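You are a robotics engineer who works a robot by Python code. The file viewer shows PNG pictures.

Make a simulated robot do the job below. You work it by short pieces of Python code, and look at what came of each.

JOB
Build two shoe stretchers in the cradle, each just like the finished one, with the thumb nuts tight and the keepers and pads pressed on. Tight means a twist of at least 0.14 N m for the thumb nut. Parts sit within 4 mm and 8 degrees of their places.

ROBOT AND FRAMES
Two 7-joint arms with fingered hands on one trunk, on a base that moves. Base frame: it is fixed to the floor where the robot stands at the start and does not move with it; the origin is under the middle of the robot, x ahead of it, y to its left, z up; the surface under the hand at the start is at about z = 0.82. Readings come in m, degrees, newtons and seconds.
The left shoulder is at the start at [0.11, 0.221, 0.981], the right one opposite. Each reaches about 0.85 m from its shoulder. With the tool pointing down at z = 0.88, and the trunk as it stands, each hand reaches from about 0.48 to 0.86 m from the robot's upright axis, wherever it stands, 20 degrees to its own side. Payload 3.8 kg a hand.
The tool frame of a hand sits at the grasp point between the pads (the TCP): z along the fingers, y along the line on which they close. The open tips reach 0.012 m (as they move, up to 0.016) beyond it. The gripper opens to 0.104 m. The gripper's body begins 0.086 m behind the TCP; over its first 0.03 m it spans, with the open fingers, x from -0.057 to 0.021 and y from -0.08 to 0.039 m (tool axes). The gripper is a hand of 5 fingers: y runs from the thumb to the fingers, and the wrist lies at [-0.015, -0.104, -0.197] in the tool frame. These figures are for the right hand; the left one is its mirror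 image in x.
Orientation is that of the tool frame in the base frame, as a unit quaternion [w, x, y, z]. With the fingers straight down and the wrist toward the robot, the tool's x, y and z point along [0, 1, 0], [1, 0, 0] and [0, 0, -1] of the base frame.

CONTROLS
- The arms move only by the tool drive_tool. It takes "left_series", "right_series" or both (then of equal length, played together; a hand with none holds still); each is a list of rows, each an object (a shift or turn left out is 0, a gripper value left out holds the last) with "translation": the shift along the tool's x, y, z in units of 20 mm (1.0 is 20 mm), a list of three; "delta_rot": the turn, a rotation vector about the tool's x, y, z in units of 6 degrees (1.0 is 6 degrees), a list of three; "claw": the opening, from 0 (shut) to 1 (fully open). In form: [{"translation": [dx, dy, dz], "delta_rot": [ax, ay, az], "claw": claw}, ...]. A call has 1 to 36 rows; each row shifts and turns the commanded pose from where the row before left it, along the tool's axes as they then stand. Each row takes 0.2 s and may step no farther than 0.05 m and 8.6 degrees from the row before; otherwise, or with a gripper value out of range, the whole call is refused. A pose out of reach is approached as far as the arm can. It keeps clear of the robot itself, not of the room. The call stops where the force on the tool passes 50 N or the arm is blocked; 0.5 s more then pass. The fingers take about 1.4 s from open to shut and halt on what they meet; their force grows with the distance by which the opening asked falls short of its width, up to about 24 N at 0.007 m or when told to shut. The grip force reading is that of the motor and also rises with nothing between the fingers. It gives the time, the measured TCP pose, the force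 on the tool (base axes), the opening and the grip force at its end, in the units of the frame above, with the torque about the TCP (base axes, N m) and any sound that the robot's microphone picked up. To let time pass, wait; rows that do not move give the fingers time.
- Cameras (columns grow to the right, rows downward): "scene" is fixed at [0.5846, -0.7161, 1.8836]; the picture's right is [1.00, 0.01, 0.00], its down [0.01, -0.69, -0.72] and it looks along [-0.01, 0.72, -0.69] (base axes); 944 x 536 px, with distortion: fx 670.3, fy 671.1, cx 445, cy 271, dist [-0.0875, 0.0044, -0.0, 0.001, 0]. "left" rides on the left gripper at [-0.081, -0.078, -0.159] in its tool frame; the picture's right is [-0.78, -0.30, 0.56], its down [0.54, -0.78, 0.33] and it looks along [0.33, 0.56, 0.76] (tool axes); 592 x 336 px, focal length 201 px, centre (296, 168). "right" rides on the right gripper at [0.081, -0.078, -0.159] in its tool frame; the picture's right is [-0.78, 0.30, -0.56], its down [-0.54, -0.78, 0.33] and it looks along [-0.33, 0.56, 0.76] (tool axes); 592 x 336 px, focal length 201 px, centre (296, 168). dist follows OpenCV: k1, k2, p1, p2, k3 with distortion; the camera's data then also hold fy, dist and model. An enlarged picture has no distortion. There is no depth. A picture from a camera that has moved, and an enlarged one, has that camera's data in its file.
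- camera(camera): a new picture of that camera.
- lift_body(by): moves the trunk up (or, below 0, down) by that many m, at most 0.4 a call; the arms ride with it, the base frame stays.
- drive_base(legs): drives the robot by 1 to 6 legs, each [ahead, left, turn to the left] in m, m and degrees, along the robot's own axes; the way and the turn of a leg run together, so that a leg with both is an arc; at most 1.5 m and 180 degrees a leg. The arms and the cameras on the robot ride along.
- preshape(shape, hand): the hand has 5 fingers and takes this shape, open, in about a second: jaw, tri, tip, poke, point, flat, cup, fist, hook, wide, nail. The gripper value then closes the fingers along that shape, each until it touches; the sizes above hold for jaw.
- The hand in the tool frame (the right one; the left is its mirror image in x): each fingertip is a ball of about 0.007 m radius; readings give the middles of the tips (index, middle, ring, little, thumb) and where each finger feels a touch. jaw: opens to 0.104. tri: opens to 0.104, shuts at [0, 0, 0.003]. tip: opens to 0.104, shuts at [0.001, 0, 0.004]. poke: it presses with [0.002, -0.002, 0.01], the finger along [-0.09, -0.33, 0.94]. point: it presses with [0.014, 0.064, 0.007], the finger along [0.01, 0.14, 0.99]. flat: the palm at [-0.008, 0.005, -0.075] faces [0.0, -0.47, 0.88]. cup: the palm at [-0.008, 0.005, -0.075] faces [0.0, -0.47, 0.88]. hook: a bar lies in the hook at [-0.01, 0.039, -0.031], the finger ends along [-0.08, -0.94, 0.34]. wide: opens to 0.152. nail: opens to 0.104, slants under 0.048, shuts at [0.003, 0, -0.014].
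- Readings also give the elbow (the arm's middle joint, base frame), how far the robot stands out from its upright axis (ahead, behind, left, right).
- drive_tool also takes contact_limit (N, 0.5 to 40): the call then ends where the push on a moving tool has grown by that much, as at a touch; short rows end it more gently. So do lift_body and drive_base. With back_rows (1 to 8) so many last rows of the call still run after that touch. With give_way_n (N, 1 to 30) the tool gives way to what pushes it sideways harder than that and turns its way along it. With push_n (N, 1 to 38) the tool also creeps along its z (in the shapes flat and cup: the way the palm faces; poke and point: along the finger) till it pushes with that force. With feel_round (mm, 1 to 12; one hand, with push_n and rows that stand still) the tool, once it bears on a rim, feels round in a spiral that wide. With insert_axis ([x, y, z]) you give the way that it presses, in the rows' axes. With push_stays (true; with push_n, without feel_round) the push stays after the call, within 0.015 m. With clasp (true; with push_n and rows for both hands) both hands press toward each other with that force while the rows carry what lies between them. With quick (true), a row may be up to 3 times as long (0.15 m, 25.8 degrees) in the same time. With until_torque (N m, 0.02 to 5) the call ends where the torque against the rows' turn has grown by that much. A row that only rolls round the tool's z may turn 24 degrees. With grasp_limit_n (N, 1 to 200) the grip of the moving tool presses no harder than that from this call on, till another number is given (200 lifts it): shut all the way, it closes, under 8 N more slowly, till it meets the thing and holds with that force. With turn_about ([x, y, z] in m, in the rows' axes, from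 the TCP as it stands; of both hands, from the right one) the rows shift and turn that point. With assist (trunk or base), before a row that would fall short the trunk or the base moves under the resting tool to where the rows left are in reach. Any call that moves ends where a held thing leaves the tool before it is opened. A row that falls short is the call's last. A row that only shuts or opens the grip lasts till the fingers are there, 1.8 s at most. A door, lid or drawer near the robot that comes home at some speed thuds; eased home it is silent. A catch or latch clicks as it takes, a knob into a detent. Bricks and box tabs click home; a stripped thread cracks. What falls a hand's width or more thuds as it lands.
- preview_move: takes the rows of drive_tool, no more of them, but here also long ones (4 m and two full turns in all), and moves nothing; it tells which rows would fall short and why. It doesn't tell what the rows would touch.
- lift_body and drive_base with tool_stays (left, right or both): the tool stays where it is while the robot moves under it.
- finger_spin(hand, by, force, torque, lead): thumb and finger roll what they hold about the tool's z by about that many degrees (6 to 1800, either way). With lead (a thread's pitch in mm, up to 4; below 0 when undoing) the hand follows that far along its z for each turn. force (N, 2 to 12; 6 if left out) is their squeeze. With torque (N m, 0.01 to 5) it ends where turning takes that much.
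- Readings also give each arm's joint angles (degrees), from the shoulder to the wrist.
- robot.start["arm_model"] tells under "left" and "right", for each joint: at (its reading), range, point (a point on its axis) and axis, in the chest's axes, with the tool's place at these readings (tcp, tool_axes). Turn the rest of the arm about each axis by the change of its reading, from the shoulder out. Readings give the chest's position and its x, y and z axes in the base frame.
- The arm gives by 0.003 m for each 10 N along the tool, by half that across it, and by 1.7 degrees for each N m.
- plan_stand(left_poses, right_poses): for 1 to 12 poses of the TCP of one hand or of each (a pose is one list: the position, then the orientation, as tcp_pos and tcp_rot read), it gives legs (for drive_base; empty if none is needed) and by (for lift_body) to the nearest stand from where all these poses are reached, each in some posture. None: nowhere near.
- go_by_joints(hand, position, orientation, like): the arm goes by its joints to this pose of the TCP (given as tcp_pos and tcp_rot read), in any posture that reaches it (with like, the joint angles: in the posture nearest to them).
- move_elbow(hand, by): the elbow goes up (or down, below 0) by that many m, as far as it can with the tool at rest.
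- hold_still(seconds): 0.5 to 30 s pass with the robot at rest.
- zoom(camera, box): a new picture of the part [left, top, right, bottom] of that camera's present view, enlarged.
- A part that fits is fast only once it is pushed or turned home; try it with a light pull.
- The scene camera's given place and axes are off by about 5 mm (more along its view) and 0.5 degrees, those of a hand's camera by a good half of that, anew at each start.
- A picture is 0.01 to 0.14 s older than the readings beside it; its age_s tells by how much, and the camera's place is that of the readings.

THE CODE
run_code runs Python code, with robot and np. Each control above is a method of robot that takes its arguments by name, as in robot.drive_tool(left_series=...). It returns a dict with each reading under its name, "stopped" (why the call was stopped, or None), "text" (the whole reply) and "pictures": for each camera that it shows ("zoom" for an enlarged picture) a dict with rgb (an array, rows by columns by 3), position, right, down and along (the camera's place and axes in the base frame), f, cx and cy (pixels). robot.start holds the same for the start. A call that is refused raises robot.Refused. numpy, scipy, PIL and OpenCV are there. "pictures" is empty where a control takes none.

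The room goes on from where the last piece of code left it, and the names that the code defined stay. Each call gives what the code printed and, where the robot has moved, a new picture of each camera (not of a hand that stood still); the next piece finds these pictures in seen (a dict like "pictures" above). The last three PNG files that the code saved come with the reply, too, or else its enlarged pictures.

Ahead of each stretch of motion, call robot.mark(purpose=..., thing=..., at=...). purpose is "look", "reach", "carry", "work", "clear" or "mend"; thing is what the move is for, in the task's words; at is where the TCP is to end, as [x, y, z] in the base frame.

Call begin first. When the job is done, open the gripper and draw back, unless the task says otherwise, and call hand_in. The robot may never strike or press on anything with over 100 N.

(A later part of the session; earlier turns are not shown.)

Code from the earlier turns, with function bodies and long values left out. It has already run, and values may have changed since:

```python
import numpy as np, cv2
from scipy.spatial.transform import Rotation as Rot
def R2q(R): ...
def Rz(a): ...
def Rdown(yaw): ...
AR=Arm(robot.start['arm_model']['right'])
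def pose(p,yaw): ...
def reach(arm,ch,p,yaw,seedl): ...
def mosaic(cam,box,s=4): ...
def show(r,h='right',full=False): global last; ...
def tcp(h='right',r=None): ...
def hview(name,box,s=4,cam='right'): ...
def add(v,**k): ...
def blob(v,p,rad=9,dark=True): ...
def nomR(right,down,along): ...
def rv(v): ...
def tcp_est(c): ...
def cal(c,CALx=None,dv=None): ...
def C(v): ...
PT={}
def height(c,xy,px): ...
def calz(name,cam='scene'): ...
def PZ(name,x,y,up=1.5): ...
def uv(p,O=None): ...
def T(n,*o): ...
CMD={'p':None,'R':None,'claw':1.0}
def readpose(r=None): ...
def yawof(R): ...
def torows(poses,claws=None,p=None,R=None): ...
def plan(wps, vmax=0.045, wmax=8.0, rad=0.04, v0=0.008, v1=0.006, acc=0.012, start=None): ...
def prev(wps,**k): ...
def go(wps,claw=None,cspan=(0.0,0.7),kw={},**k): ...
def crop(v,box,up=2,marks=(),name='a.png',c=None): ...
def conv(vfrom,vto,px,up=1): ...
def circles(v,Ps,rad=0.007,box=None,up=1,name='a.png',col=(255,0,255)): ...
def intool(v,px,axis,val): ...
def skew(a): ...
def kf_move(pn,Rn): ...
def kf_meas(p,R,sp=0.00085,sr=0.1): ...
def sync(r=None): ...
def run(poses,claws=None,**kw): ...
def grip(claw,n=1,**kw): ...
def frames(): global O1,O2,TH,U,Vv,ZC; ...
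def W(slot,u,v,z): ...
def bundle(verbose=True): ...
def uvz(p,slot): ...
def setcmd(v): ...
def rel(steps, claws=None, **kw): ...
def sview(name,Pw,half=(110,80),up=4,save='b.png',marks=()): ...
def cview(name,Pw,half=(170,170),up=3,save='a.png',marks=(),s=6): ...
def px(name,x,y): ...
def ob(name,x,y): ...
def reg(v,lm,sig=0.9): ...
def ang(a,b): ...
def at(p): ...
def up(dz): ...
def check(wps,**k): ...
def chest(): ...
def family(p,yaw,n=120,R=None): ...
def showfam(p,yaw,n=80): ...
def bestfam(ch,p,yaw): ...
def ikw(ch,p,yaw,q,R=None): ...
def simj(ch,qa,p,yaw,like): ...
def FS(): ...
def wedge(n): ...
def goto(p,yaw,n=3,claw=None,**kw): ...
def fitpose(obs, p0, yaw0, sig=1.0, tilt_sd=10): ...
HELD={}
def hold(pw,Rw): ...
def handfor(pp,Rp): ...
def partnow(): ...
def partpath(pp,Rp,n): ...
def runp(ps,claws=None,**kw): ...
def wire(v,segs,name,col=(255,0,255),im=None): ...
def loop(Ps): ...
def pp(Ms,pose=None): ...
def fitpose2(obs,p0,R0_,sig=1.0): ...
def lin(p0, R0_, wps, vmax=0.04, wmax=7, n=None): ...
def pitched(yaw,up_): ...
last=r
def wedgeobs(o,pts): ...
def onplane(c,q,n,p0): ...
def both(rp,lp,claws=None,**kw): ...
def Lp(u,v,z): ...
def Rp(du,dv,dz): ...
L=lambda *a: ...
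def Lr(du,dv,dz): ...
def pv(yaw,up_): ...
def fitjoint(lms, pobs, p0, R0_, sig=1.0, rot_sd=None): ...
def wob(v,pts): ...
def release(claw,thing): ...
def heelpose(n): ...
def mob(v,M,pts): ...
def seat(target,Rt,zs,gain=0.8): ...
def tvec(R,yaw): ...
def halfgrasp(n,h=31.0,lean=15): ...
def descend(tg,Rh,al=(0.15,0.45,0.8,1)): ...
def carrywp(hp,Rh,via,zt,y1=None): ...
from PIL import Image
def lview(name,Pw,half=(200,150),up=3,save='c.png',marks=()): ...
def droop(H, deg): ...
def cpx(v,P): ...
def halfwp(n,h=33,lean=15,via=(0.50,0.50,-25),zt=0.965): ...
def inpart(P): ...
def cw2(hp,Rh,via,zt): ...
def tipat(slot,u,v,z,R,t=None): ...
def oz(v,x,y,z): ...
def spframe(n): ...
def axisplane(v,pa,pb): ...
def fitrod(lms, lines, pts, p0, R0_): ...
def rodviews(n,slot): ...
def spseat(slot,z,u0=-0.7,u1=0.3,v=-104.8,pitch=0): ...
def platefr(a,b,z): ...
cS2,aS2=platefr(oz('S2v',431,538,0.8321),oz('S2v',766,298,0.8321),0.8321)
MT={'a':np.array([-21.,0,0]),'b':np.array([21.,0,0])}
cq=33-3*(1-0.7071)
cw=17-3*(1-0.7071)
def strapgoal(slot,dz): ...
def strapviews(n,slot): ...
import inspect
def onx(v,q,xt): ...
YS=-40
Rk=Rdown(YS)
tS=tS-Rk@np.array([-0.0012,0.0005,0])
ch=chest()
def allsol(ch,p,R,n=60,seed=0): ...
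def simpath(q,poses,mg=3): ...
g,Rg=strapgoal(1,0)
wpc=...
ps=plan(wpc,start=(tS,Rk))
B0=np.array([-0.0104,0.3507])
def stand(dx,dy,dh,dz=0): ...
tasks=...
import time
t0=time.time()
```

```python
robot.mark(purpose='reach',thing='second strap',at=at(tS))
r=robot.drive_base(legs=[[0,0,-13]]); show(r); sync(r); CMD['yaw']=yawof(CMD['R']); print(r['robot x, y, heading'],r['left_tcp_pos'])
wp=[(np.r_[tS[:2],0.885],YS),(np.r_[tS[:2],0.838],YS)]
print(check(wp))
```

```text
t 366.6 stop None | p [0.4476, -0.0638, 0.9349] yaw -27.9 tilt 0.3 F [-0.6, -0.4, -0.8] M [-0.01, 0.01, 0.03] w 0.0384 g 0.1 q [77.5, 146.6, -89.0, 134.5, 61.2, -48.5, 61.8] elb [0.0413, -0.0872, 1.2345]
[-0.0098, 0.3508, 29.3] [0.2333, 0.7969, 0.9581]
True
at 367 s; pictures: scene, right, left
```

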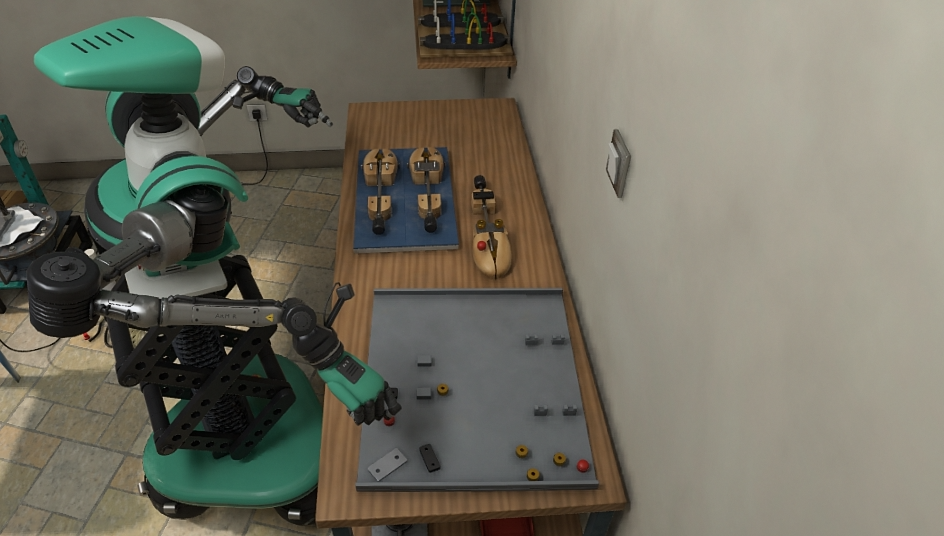

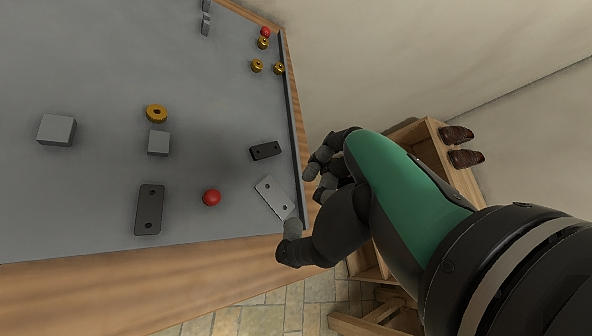

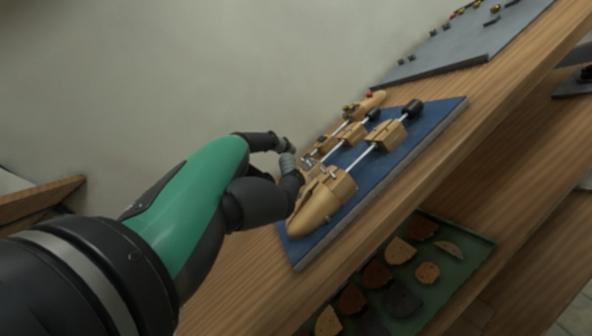

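```python
cview('P1',np.array([0.475,-0.015,0.835]),(130,130),3,'a.png'); im1=Image.open('a.png').copy()
cview('N1',PT['n1'],(130,130),3,'a.png',marks=[PT['n1']]); im2=Image.open('a.png').copy()
cview('K1',(PT['k1a']+PT['k1b'])/2,(130,200),2,'a.png',marks=[PT['k1a'],PT['k1b']]); im3=Image.open('a.png').copy()
cview('K2',(PT['k2a']+PT['k2b'])/2,(130,130),3,'a.png',marks=[PT['k2a'],PT['k2b']]); im4=Image.open('a.png').copy()
M=Image.new('RGB',(1560,1580)); M.paste(im1,(0,0)); M.paste(im2,(780,0)); M.paste(im3,(0,780)); M.paste(im4,(780,780)); M.save('c.png')
r=go(wp)
cview('B2',cS2,(330,260),1.9,'a.png',marks=[PT['s2a'],PT['s2b']]); sview('B2s',cS2,(260,180),2.3,'b.png',marks=[PT['s2a'],PT['s2b']])
```

```text
t 368.3 stop None | p [0.4775, -0.0996, 0.8387] yaw -40.1 tilt 0.3 F [0.8, -0.7, -0.2] M [-0.02, 0.0, 0.01] w 0.0384 g 0.1 q [82.3, 131.5, -106.2, 121.4, 40.9, -49.0, 84.8] elb [0.1047, -0.1112, 1.1956]
    right joints allow a turn about the tool's z of: [120.0, -30.0]
    read-cmd mm [0.5 1.7 0.7] deg [-0.01 -0.26 -0.1 ]
at 368 s; pictures: scene, right, c.png, a.png, b.png
```

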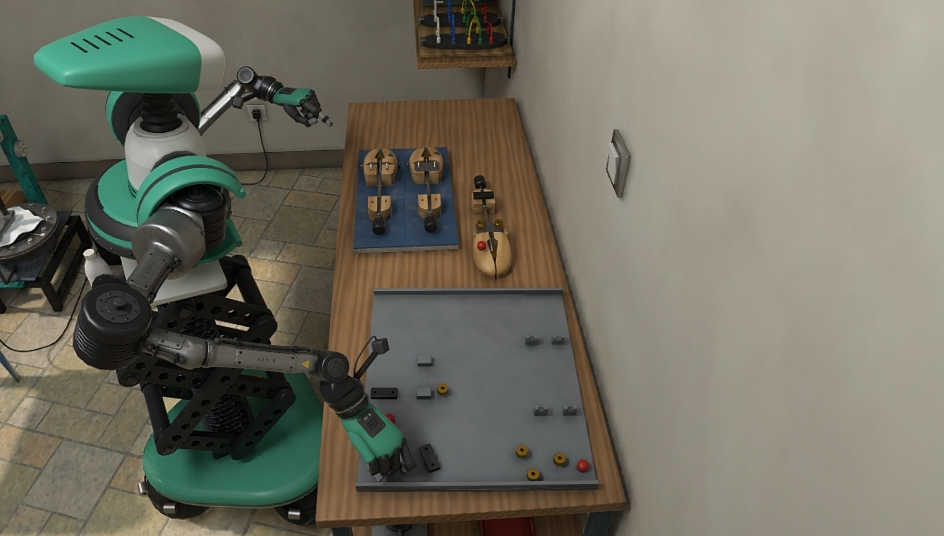

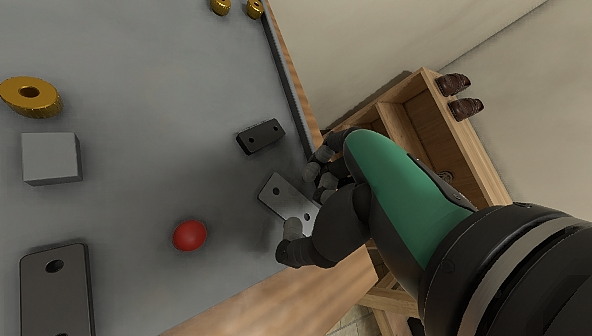

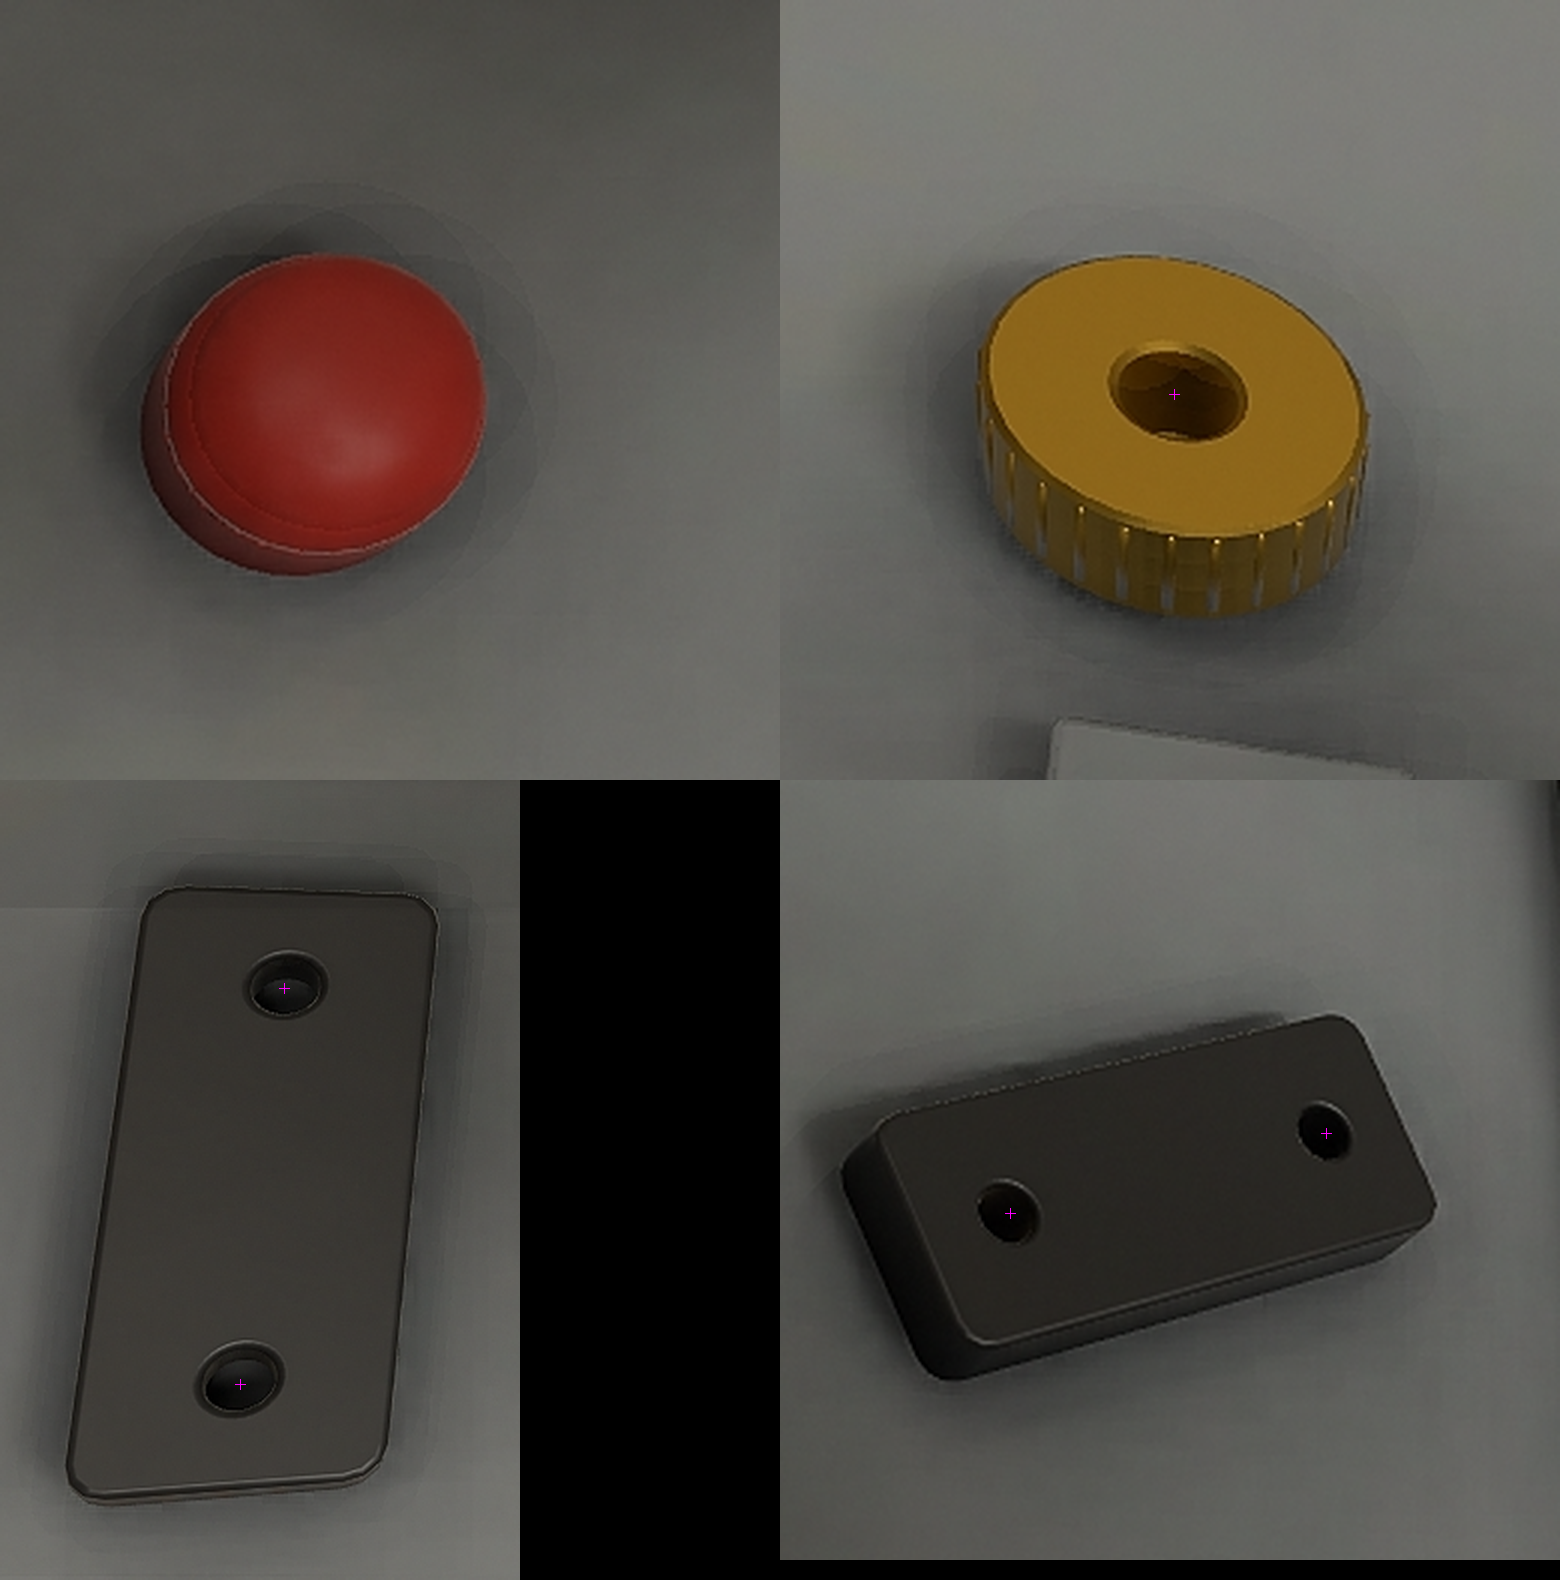

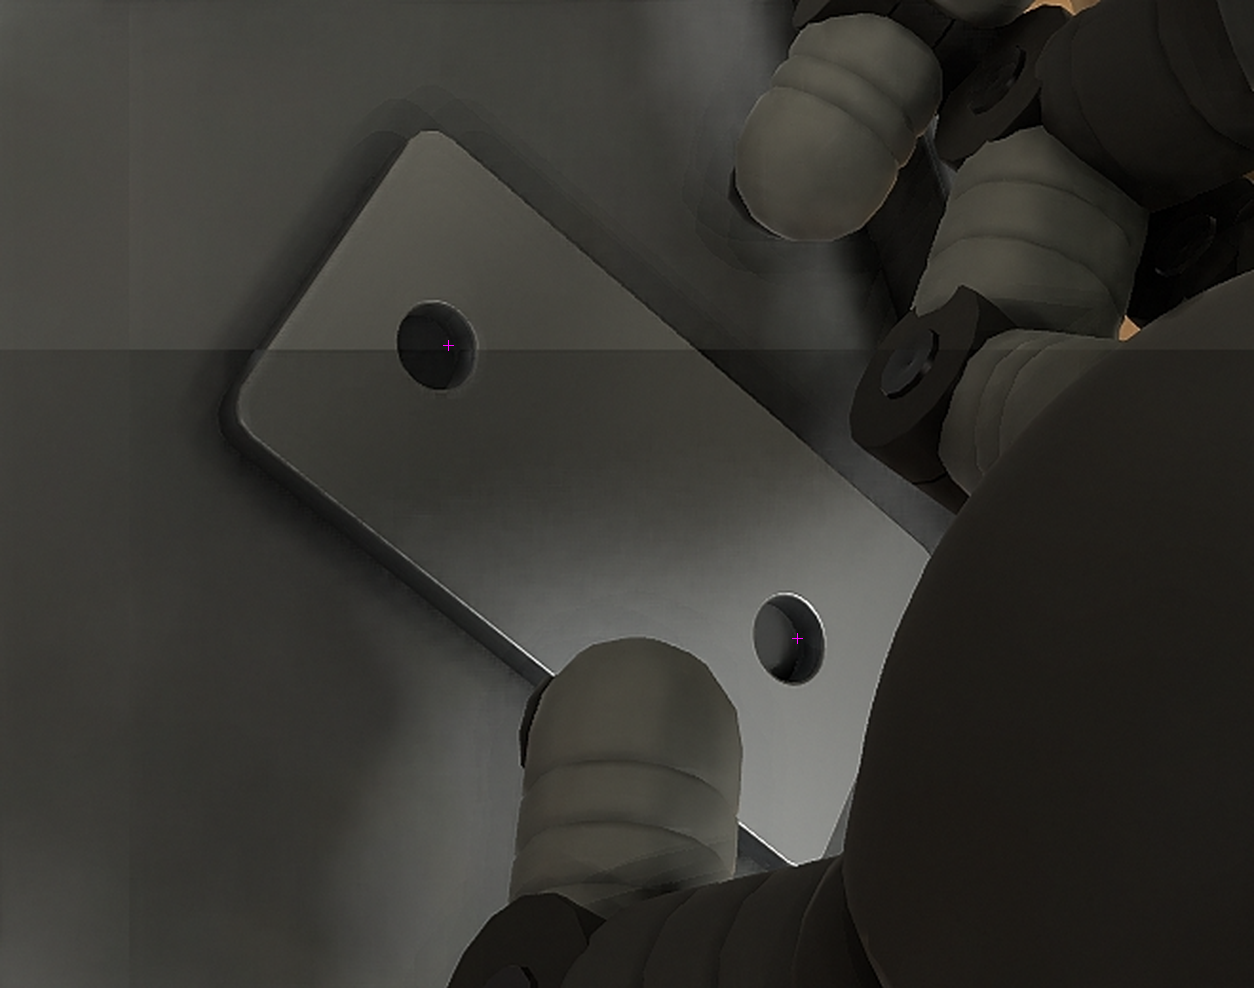

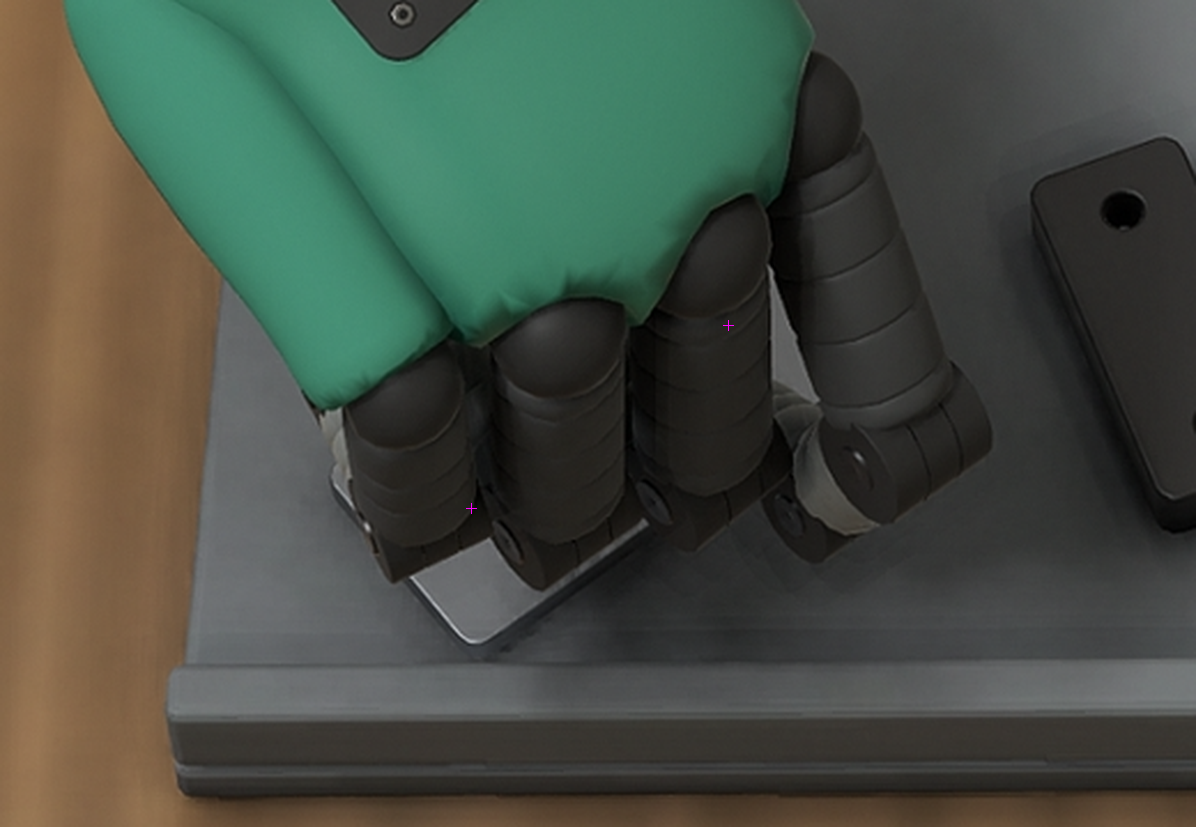

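```python
a_=oz('B2',438,346,0.8321); b_=oz('B2',789,639,0.8321); pT,RT=C('B2')['T']
print(a_,b_,np.linalg.norm(a_-b_)); ct=RT.T@((a_+b_)/2-pT); print('centre in tool',ct*1000, 'axis',np.degrees(np.arctan2(*(RT.T@(a_-b_))[[1,0]])))
print(pT-CMD['p'], r['right_fingertips'])
for q in [(738,190),(775,238),(522,735),(552,680)]: print((intool('B2',px('B2',*q),2,-0.0075)*1000).round(1))
```

```text
[ 0.4927 -0.0878  0.8321] [ 0.4608 -0.1151  0.8321] 0.0419939250872116
centre in tool [-1.9392  0.2776  6.9099] axis 9.413253124318688
[0.0004 0.0006 0.0006] [[0.0016, 0.0253, -0.0145], [-0.0085, -0.0044, -0.0466], [-0.0253, -0.0064, -0.0561], [-0.0369, -0.0085, -0.0617], [0.0006, -0.0276, -0.0147]]
[ 3.9 24.3 -7.5]
[-1.  22.2 -7.5]
[  6.3 -27.5  -7.5]
[  5.5 -22.6  -7.5]
at 368 s; pictures: none, as the robot has not moved
```

```python
setcmd('B2')
tg=CMD['p']+CMD['R']@np.array([-0.0006,0.0005,0]); tg[2]=0.8225
robot.mark(purpose='reach',thing='second strap',at=at(tg))
r=runp(descend(tg,Rdown(YS),al=(0.3,0.65,0.88,1)),contact_limit=3)
if not r['stopped']:
    r=robot.drive_tool(right_series=[{},{},{}],push_n=3); show(r); sync(r)
cview('B3',cS2,(330,260),1.9,'a.png',marks=[PT['s2a'],PT['s2b']]); sview('B3s',cS2,(260,180),2.3,'b.png',marks=[PT['s2a'],PT['s2b']])
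```

```text
t 369.4 stop None | p [0.4776, -0.1034, 0.8215] yaw -40.0 tilt 0.4 F [-0.9, 0.4, -0.8] M [0.0, 0.02, -0.02] w 0.0384 g 0.1 q [82.6, 129.8, -108.9, 119.7, 39.0, -47.9, 86.5] elb [0.1132, -0.1153, 1.1903]
    right joints allow a turn about the tool's z of: [120.0, -40.0]
    read-cmd mm [-0.2 -2.8 -1. ] deg [ 0.06  0.41 -0.05]
t 370.5 stop None | p [0.478, -0.103, 0.8215] yaw -40.1 tilt 0.2 F [0.0, -1.1, 3.8] M [-0.02, -0.08, -0.03] w 0.0385 g 0.0 q [82.8, 129.5, -109.2, 119.6, 38.4, -47.9, 87.0] elb [0.1148, -0.111, 1.1916]
    left_mean force: [-0.2, -0.05, 0.1]
    right_mean force: [-0.16, -0.52, 1.91]
    right_touch: [[0.0051, 0.023, -0.0073], -, -, -, -]
    right joints allow a turn about the tool's z of: [120.0, -360.0]
at 370 s; pictures: scene, right, a.png, b.png
```

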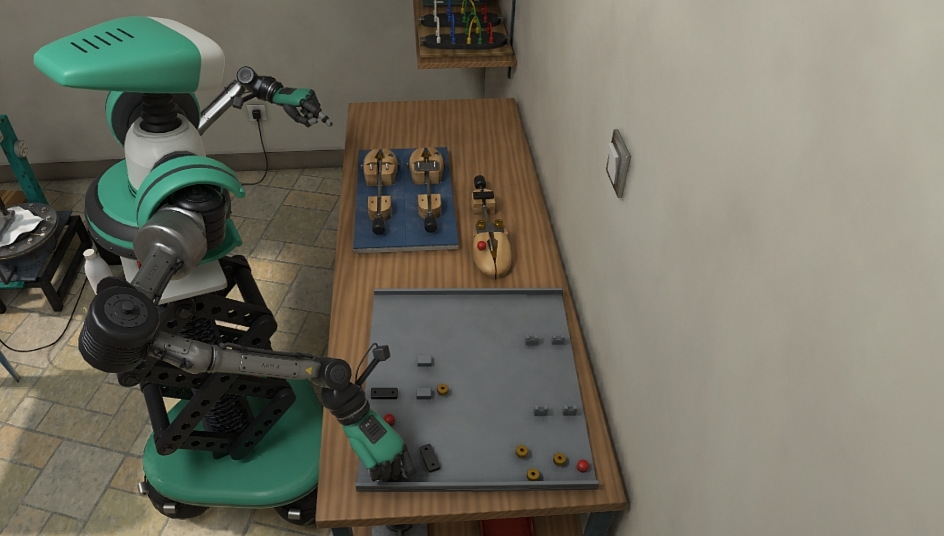

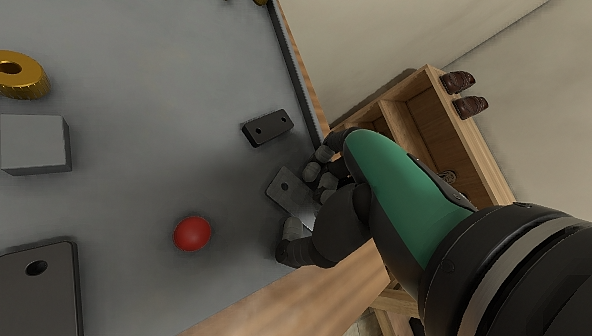

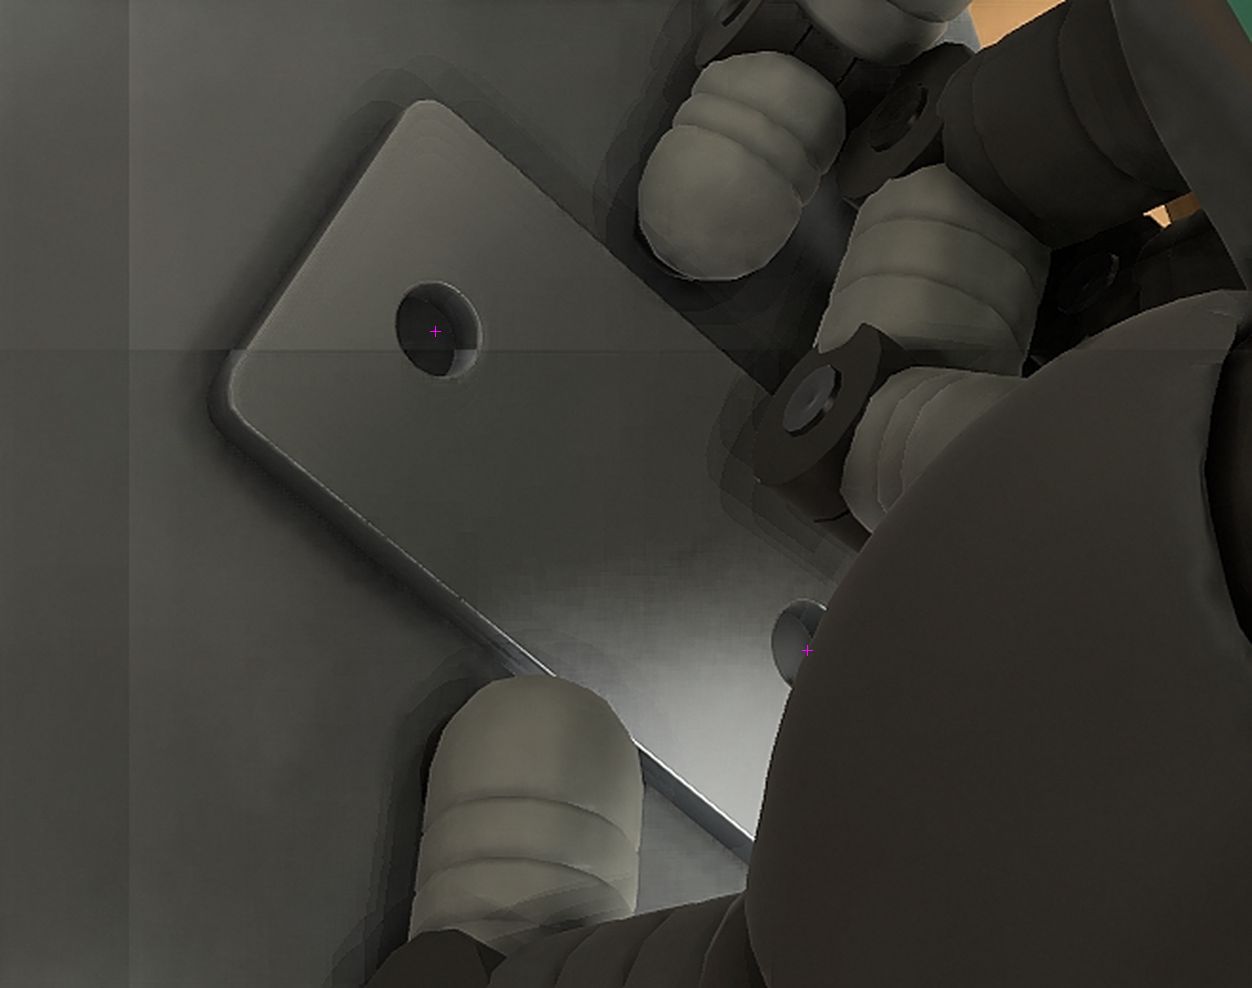

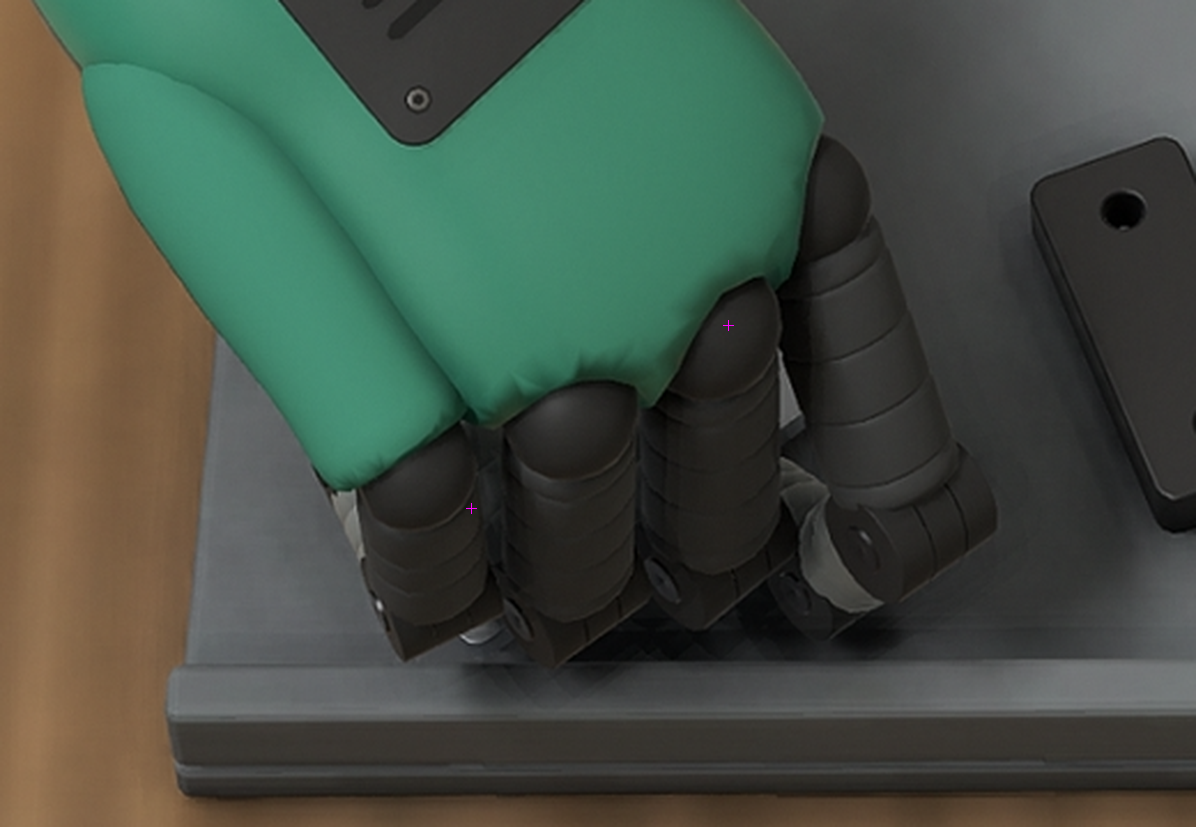

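```python
pT,RT=C('B3')['T']
a_=oz('B3',439,330,0.8321); b_=oz('B3',808,646,0.8321); print(a_,b_,np.linalg.norm(a_-b_)); ct=RT.T@((a_+b_)/2-pT); print('centre in tool',ct*1000)
for zt in (-0.0113,-0.0105):
    a2=intool('B3',px('B3',439,330),2,zt); b2=intool('B3',px('B3',808,646),2,zt); print((a2+b2)/2*1000,np.linalg.norm(a2-b2))
```

```text
[ 0.4926 -0.0891  0.8321] [ 0.4609 -0.1163  0.8321] 0.041746588119290766
centre in tool [ -1.0058  -0.3964 -11.0685]
[ -0.8694  -0.5206 -11.3   ] 0.0416281713746332
[ -1.3131  -0.0869 -10.5   ] 0.04185393560005659
at 370 s; pictures: none, as the robot has not moved
```

```python
r=robot.drive_tool(right_series=[{'claw':0.0},{}],grasp_limit_n=5,push_n=3); show(r); sync(r); CMD['claw']=0; print(r['right_fingertips'])
cview('B4',cS2,(330,260),1.9,'a.png',marks=[PT['s2a'],PT['s2b']])
```

```text
t 371.8 stop None | p [0.4776, -0.1015, 0.8211] yaw -40.1 tilt 0.4 F [-0.7, 0.7, 3.1] M [-0.01, -0.01, -0.06] w 0.0301 g 5.0 q [82.7, 129.5, -109.2, 119.6, 38.6, -47.8, 86.9] elb [0.1148, -0.111, 1.1916]
    left_mean force: [0.56, -0.22, 0.09]
    right_mean force: [0.27, -0.62, 2.55]
    right_touch: [[0.0024, 0.0171, -0.0098], -, -, -, [-0.0018, -0.0179, -0.0072]]
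    right joints allow a turn about the tool's z of: [120.0, -360.0]
[[0.0021, 0.0227, -0.0143], [-0.0079, -0.0044, -0.0528], [-0.025, -0.0067, -0.0613], [-0.0362, -0.0068, -0.0671], [0.0022, -0.0247, -0.0154]]
at 372 s; pictures: scene, right, a.png
```

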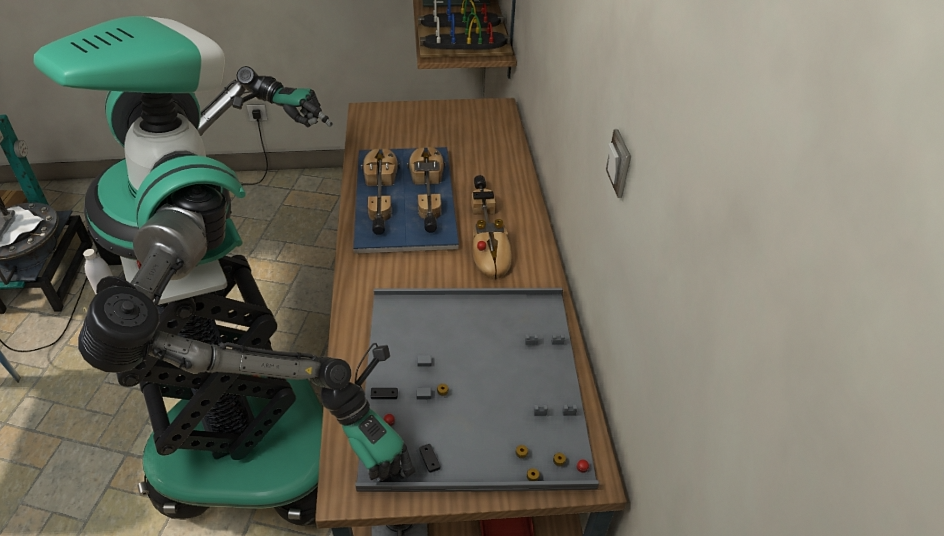

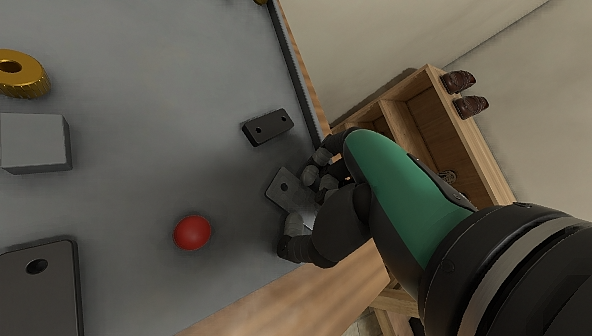

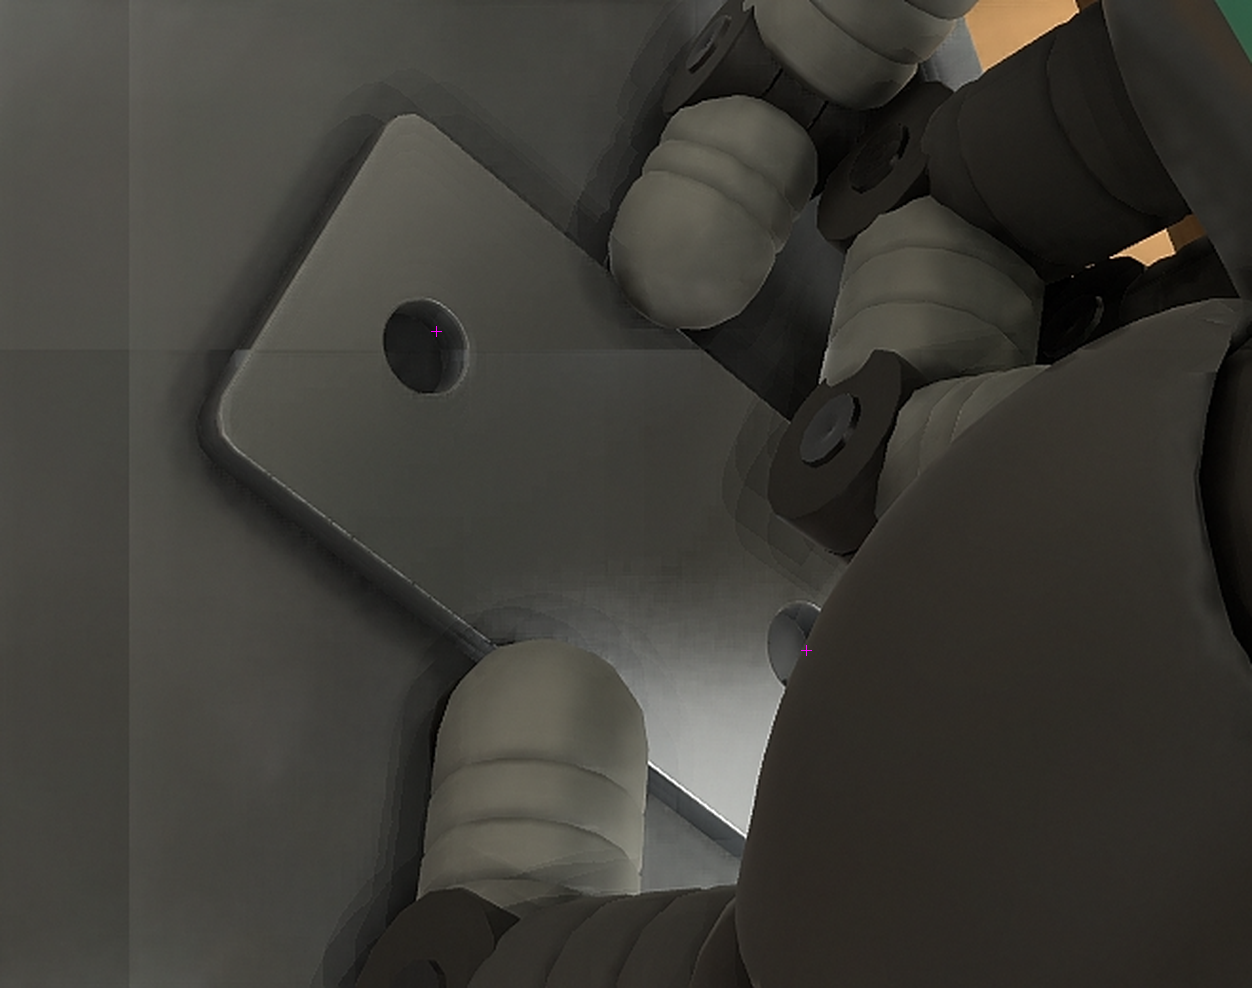

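```python
robot.mark(purpose='carry',thing='second strap',at=at(strapgoal(1,0)[0]))
r=rel([(0,0,3),(0,0,8),(0,0,15),(0,0,21)]); print(r['right_fingertips'])
c_=cS2+[0,0,0.018]
cview('B5',c_,(330,260),1.9,'a.png'); sview('B5s',c_,(260,180),2.3,'b.png')
```

```text
t 373.0 stop None | p [0.4755, -0.1026, 0.8419] yaw -40.0 tilt 0.4 F [0.9, -0.2, -0.3] M [0.0, 0.0, -0.03] w 0.0294 g 5.1 q [81.2, 131.7, -105.1, 121.3, 42.3, -48.9, 83.9] elb [0.1068, -0.1099, 1.1959]
    right_touch: [[0.0003, 0.0164, -0.0077], -, -, -, [-0.0021, -0.0174, -0.0076]]
    right joints allow a turn about the tool's z of: [120.0, -30.0]
    read-cmd mm [-2.1 -1.1 -0.2] deg [0.1  0.05 0.05]
[[0.0029, 0.0216, -0.0144], [-0.0081, -0.0029, -0.057], [-0.0246, -0.0058, -0.0638], [-0.0374, -0.0058, -0.0692], [0.002, -0.023, -0.0148]]
at 373 s; pictures: scene, right, a.png, b.png
```

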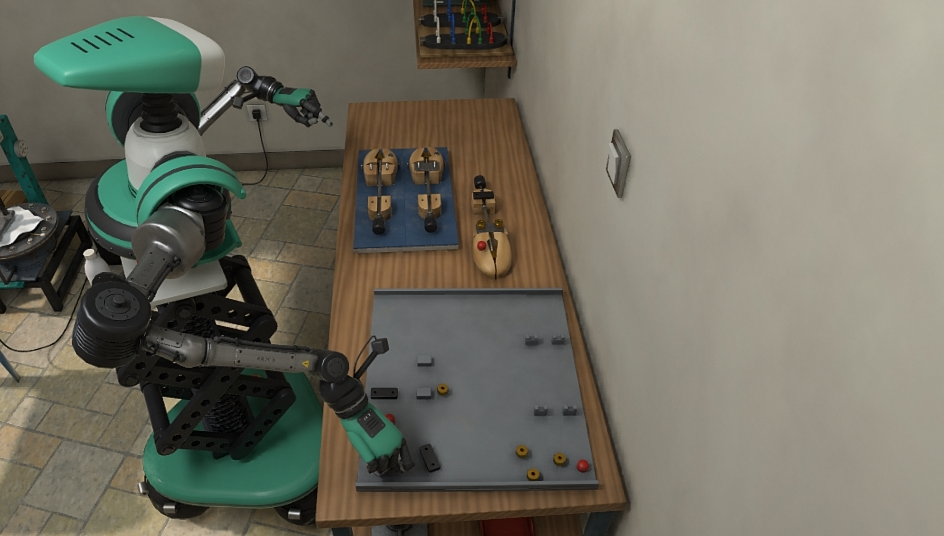

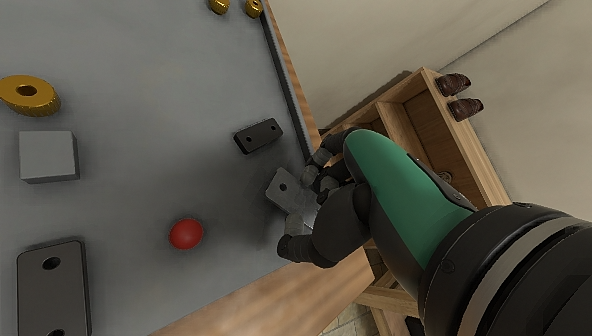

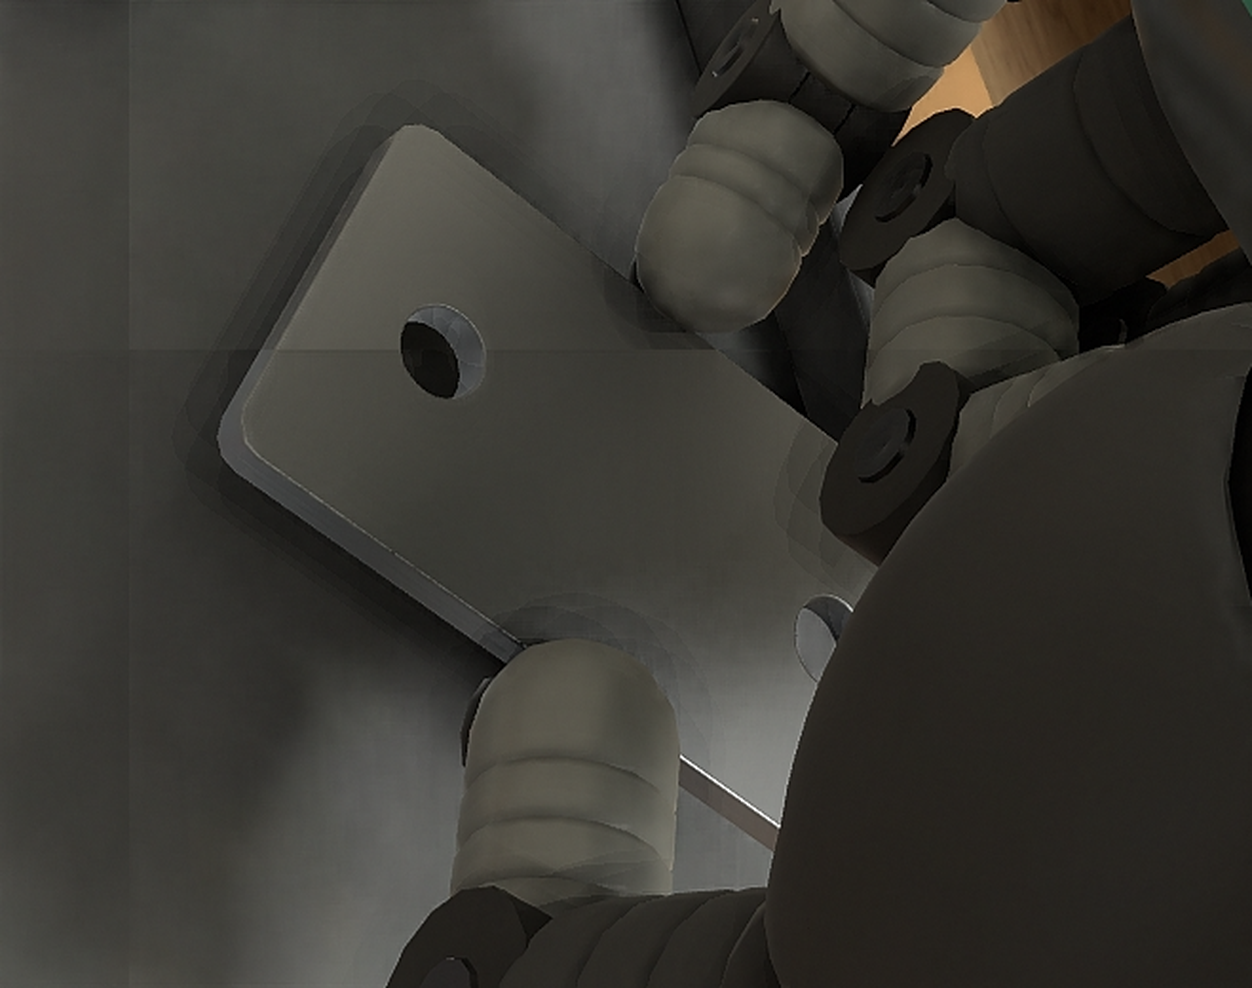

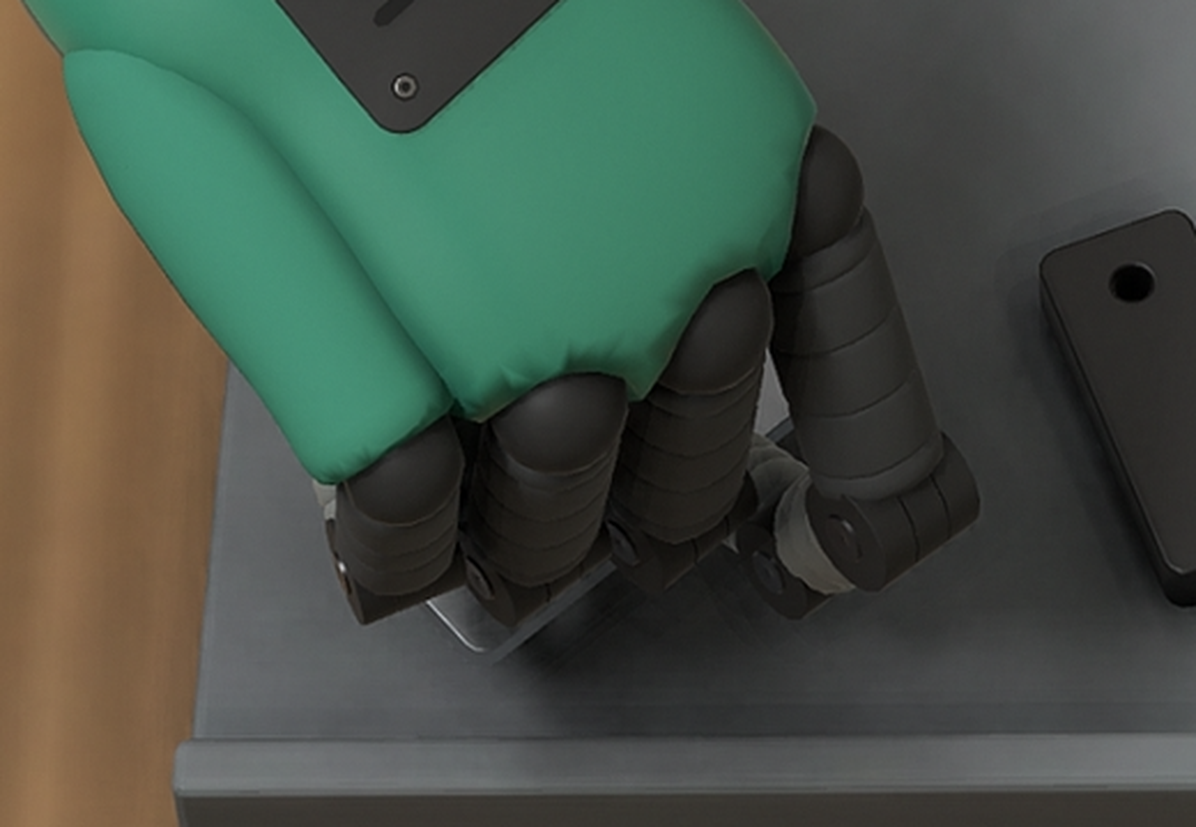

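```python
pT,RT=C('B5')['T']; R0_=RT@np.diag([-1,1,-1.0]); p0=pT+RT@np.array([-0.001,0,-0.009])
pobs=[('B5',MT['a'],(444,351)),('B5',MT['b'],(831,641)),('B5',(-cq,cw,0),(408,129)),('B5',(-cq,-cw,0),(245,438)),('B5s',(cq,cw,0),(481,651))]
p,R=fitjoint([],pobs,p0,R0_,rot_sd=10)
pT,RT=C('B5')['T']; print((RT.T@(p-pT)*1000).round(1),Rot.from_matrix(R0_.T@R).as_rotvec(degrees=True).round(1))
setcmd('B5'); hold(p,R)
g,Rg=strapgoal(1,0.007); hp,Rh=handfor(g,Rg); print(hp,yawof(Rh),tvec(Rh,yawof(Rh)))
wp=cw2(hp,Rh,[(0.56,0.05,0.91,0,0.2),(0.56,0.3,0.94,35,0.5),(0.46,0.6,0.945,85,0.9)],0.935)
print(check(wp,vmax=0.035),len(plan(wp,vmax=0.035)))
```

```text
res [2.  0.4 1.  0.8 0.2] sd [0.3 0.4 0.7] [0.7 0.5 0.3] dv [array([-0.1,  0.2,  0.1])] rot [  -3.4    5.8 -139.4]
[ -0.6  -0.1 -10.3] [-4.8 -0.5 -5.3]
[0.397  0.735  0.8978] 99.21796391134514 [4.6896 1.0095 0.0103]
True 30
at 373 s; pictures: scene
```

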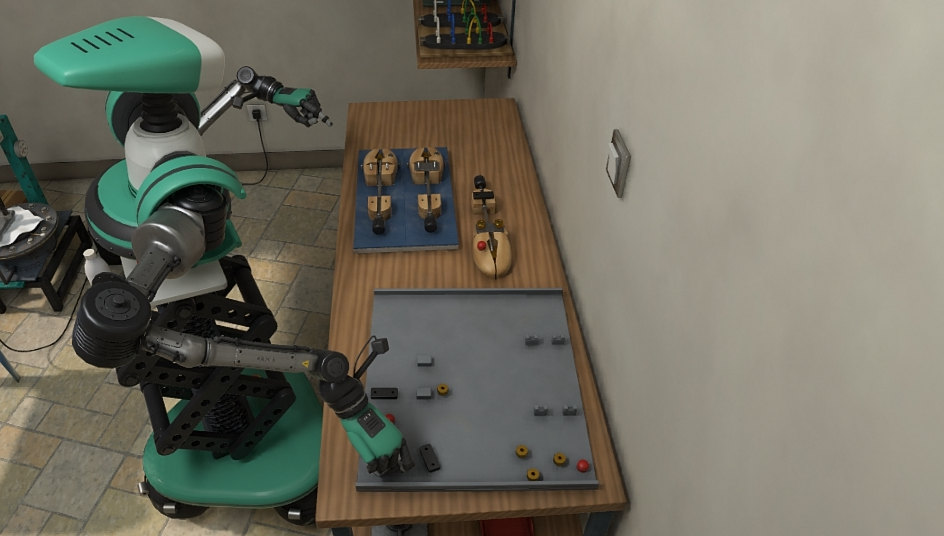

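```python
Rh=Rdown(99.2); hp=g-Rh@HELD['t']
wp=cw2(hp,Rh,[(0.56,0.05,0.91,0,0.2),(0.56,0.3,0.94,35,0.5),(0.46,0.6,0.945,85,0.9)],0.935)
if check(wp,vmax=0.035):
    r=go(wp,vmax=0.035); print(r['right_fingertips']); strapviews('B6',1)
```

```text
t 379.4 stop None | p [0.3953, 0.7354, 0.8954] yaw 99.5 tilt 0.2 F [0.1, 0.3, -0.3] M [0.01, 0.02, 0.0] w 0.0273 g 4.8 q [82.2, 8.0, -79.7, 69.7, 80.6, -55.9, -12.6] elb [0.3955, 0.3047, 1.0867]
    right_touch: [[-0.002, 0.017, -0.0077], -, -, -, [-0.0016, -0.0168, -0.0063]]
    right joints allow a turn about the tool's z of: [110.0, -40.0]
    read-cmd mm [-1.9  1.2 -2.3] deg [ 0.02 -0.23  0.32]
[[0.0024, 0.0212, -0.0126], [-0.0081, -0.0029, -0.057], [-0.0249, -0.0054, -0.0638], [-0.0374, -0.0058, -0.0692], [0.0021, -0.0233, -0.0142]]
at 379 s; pictures: scene, right, a.png, b.png, c.png
```

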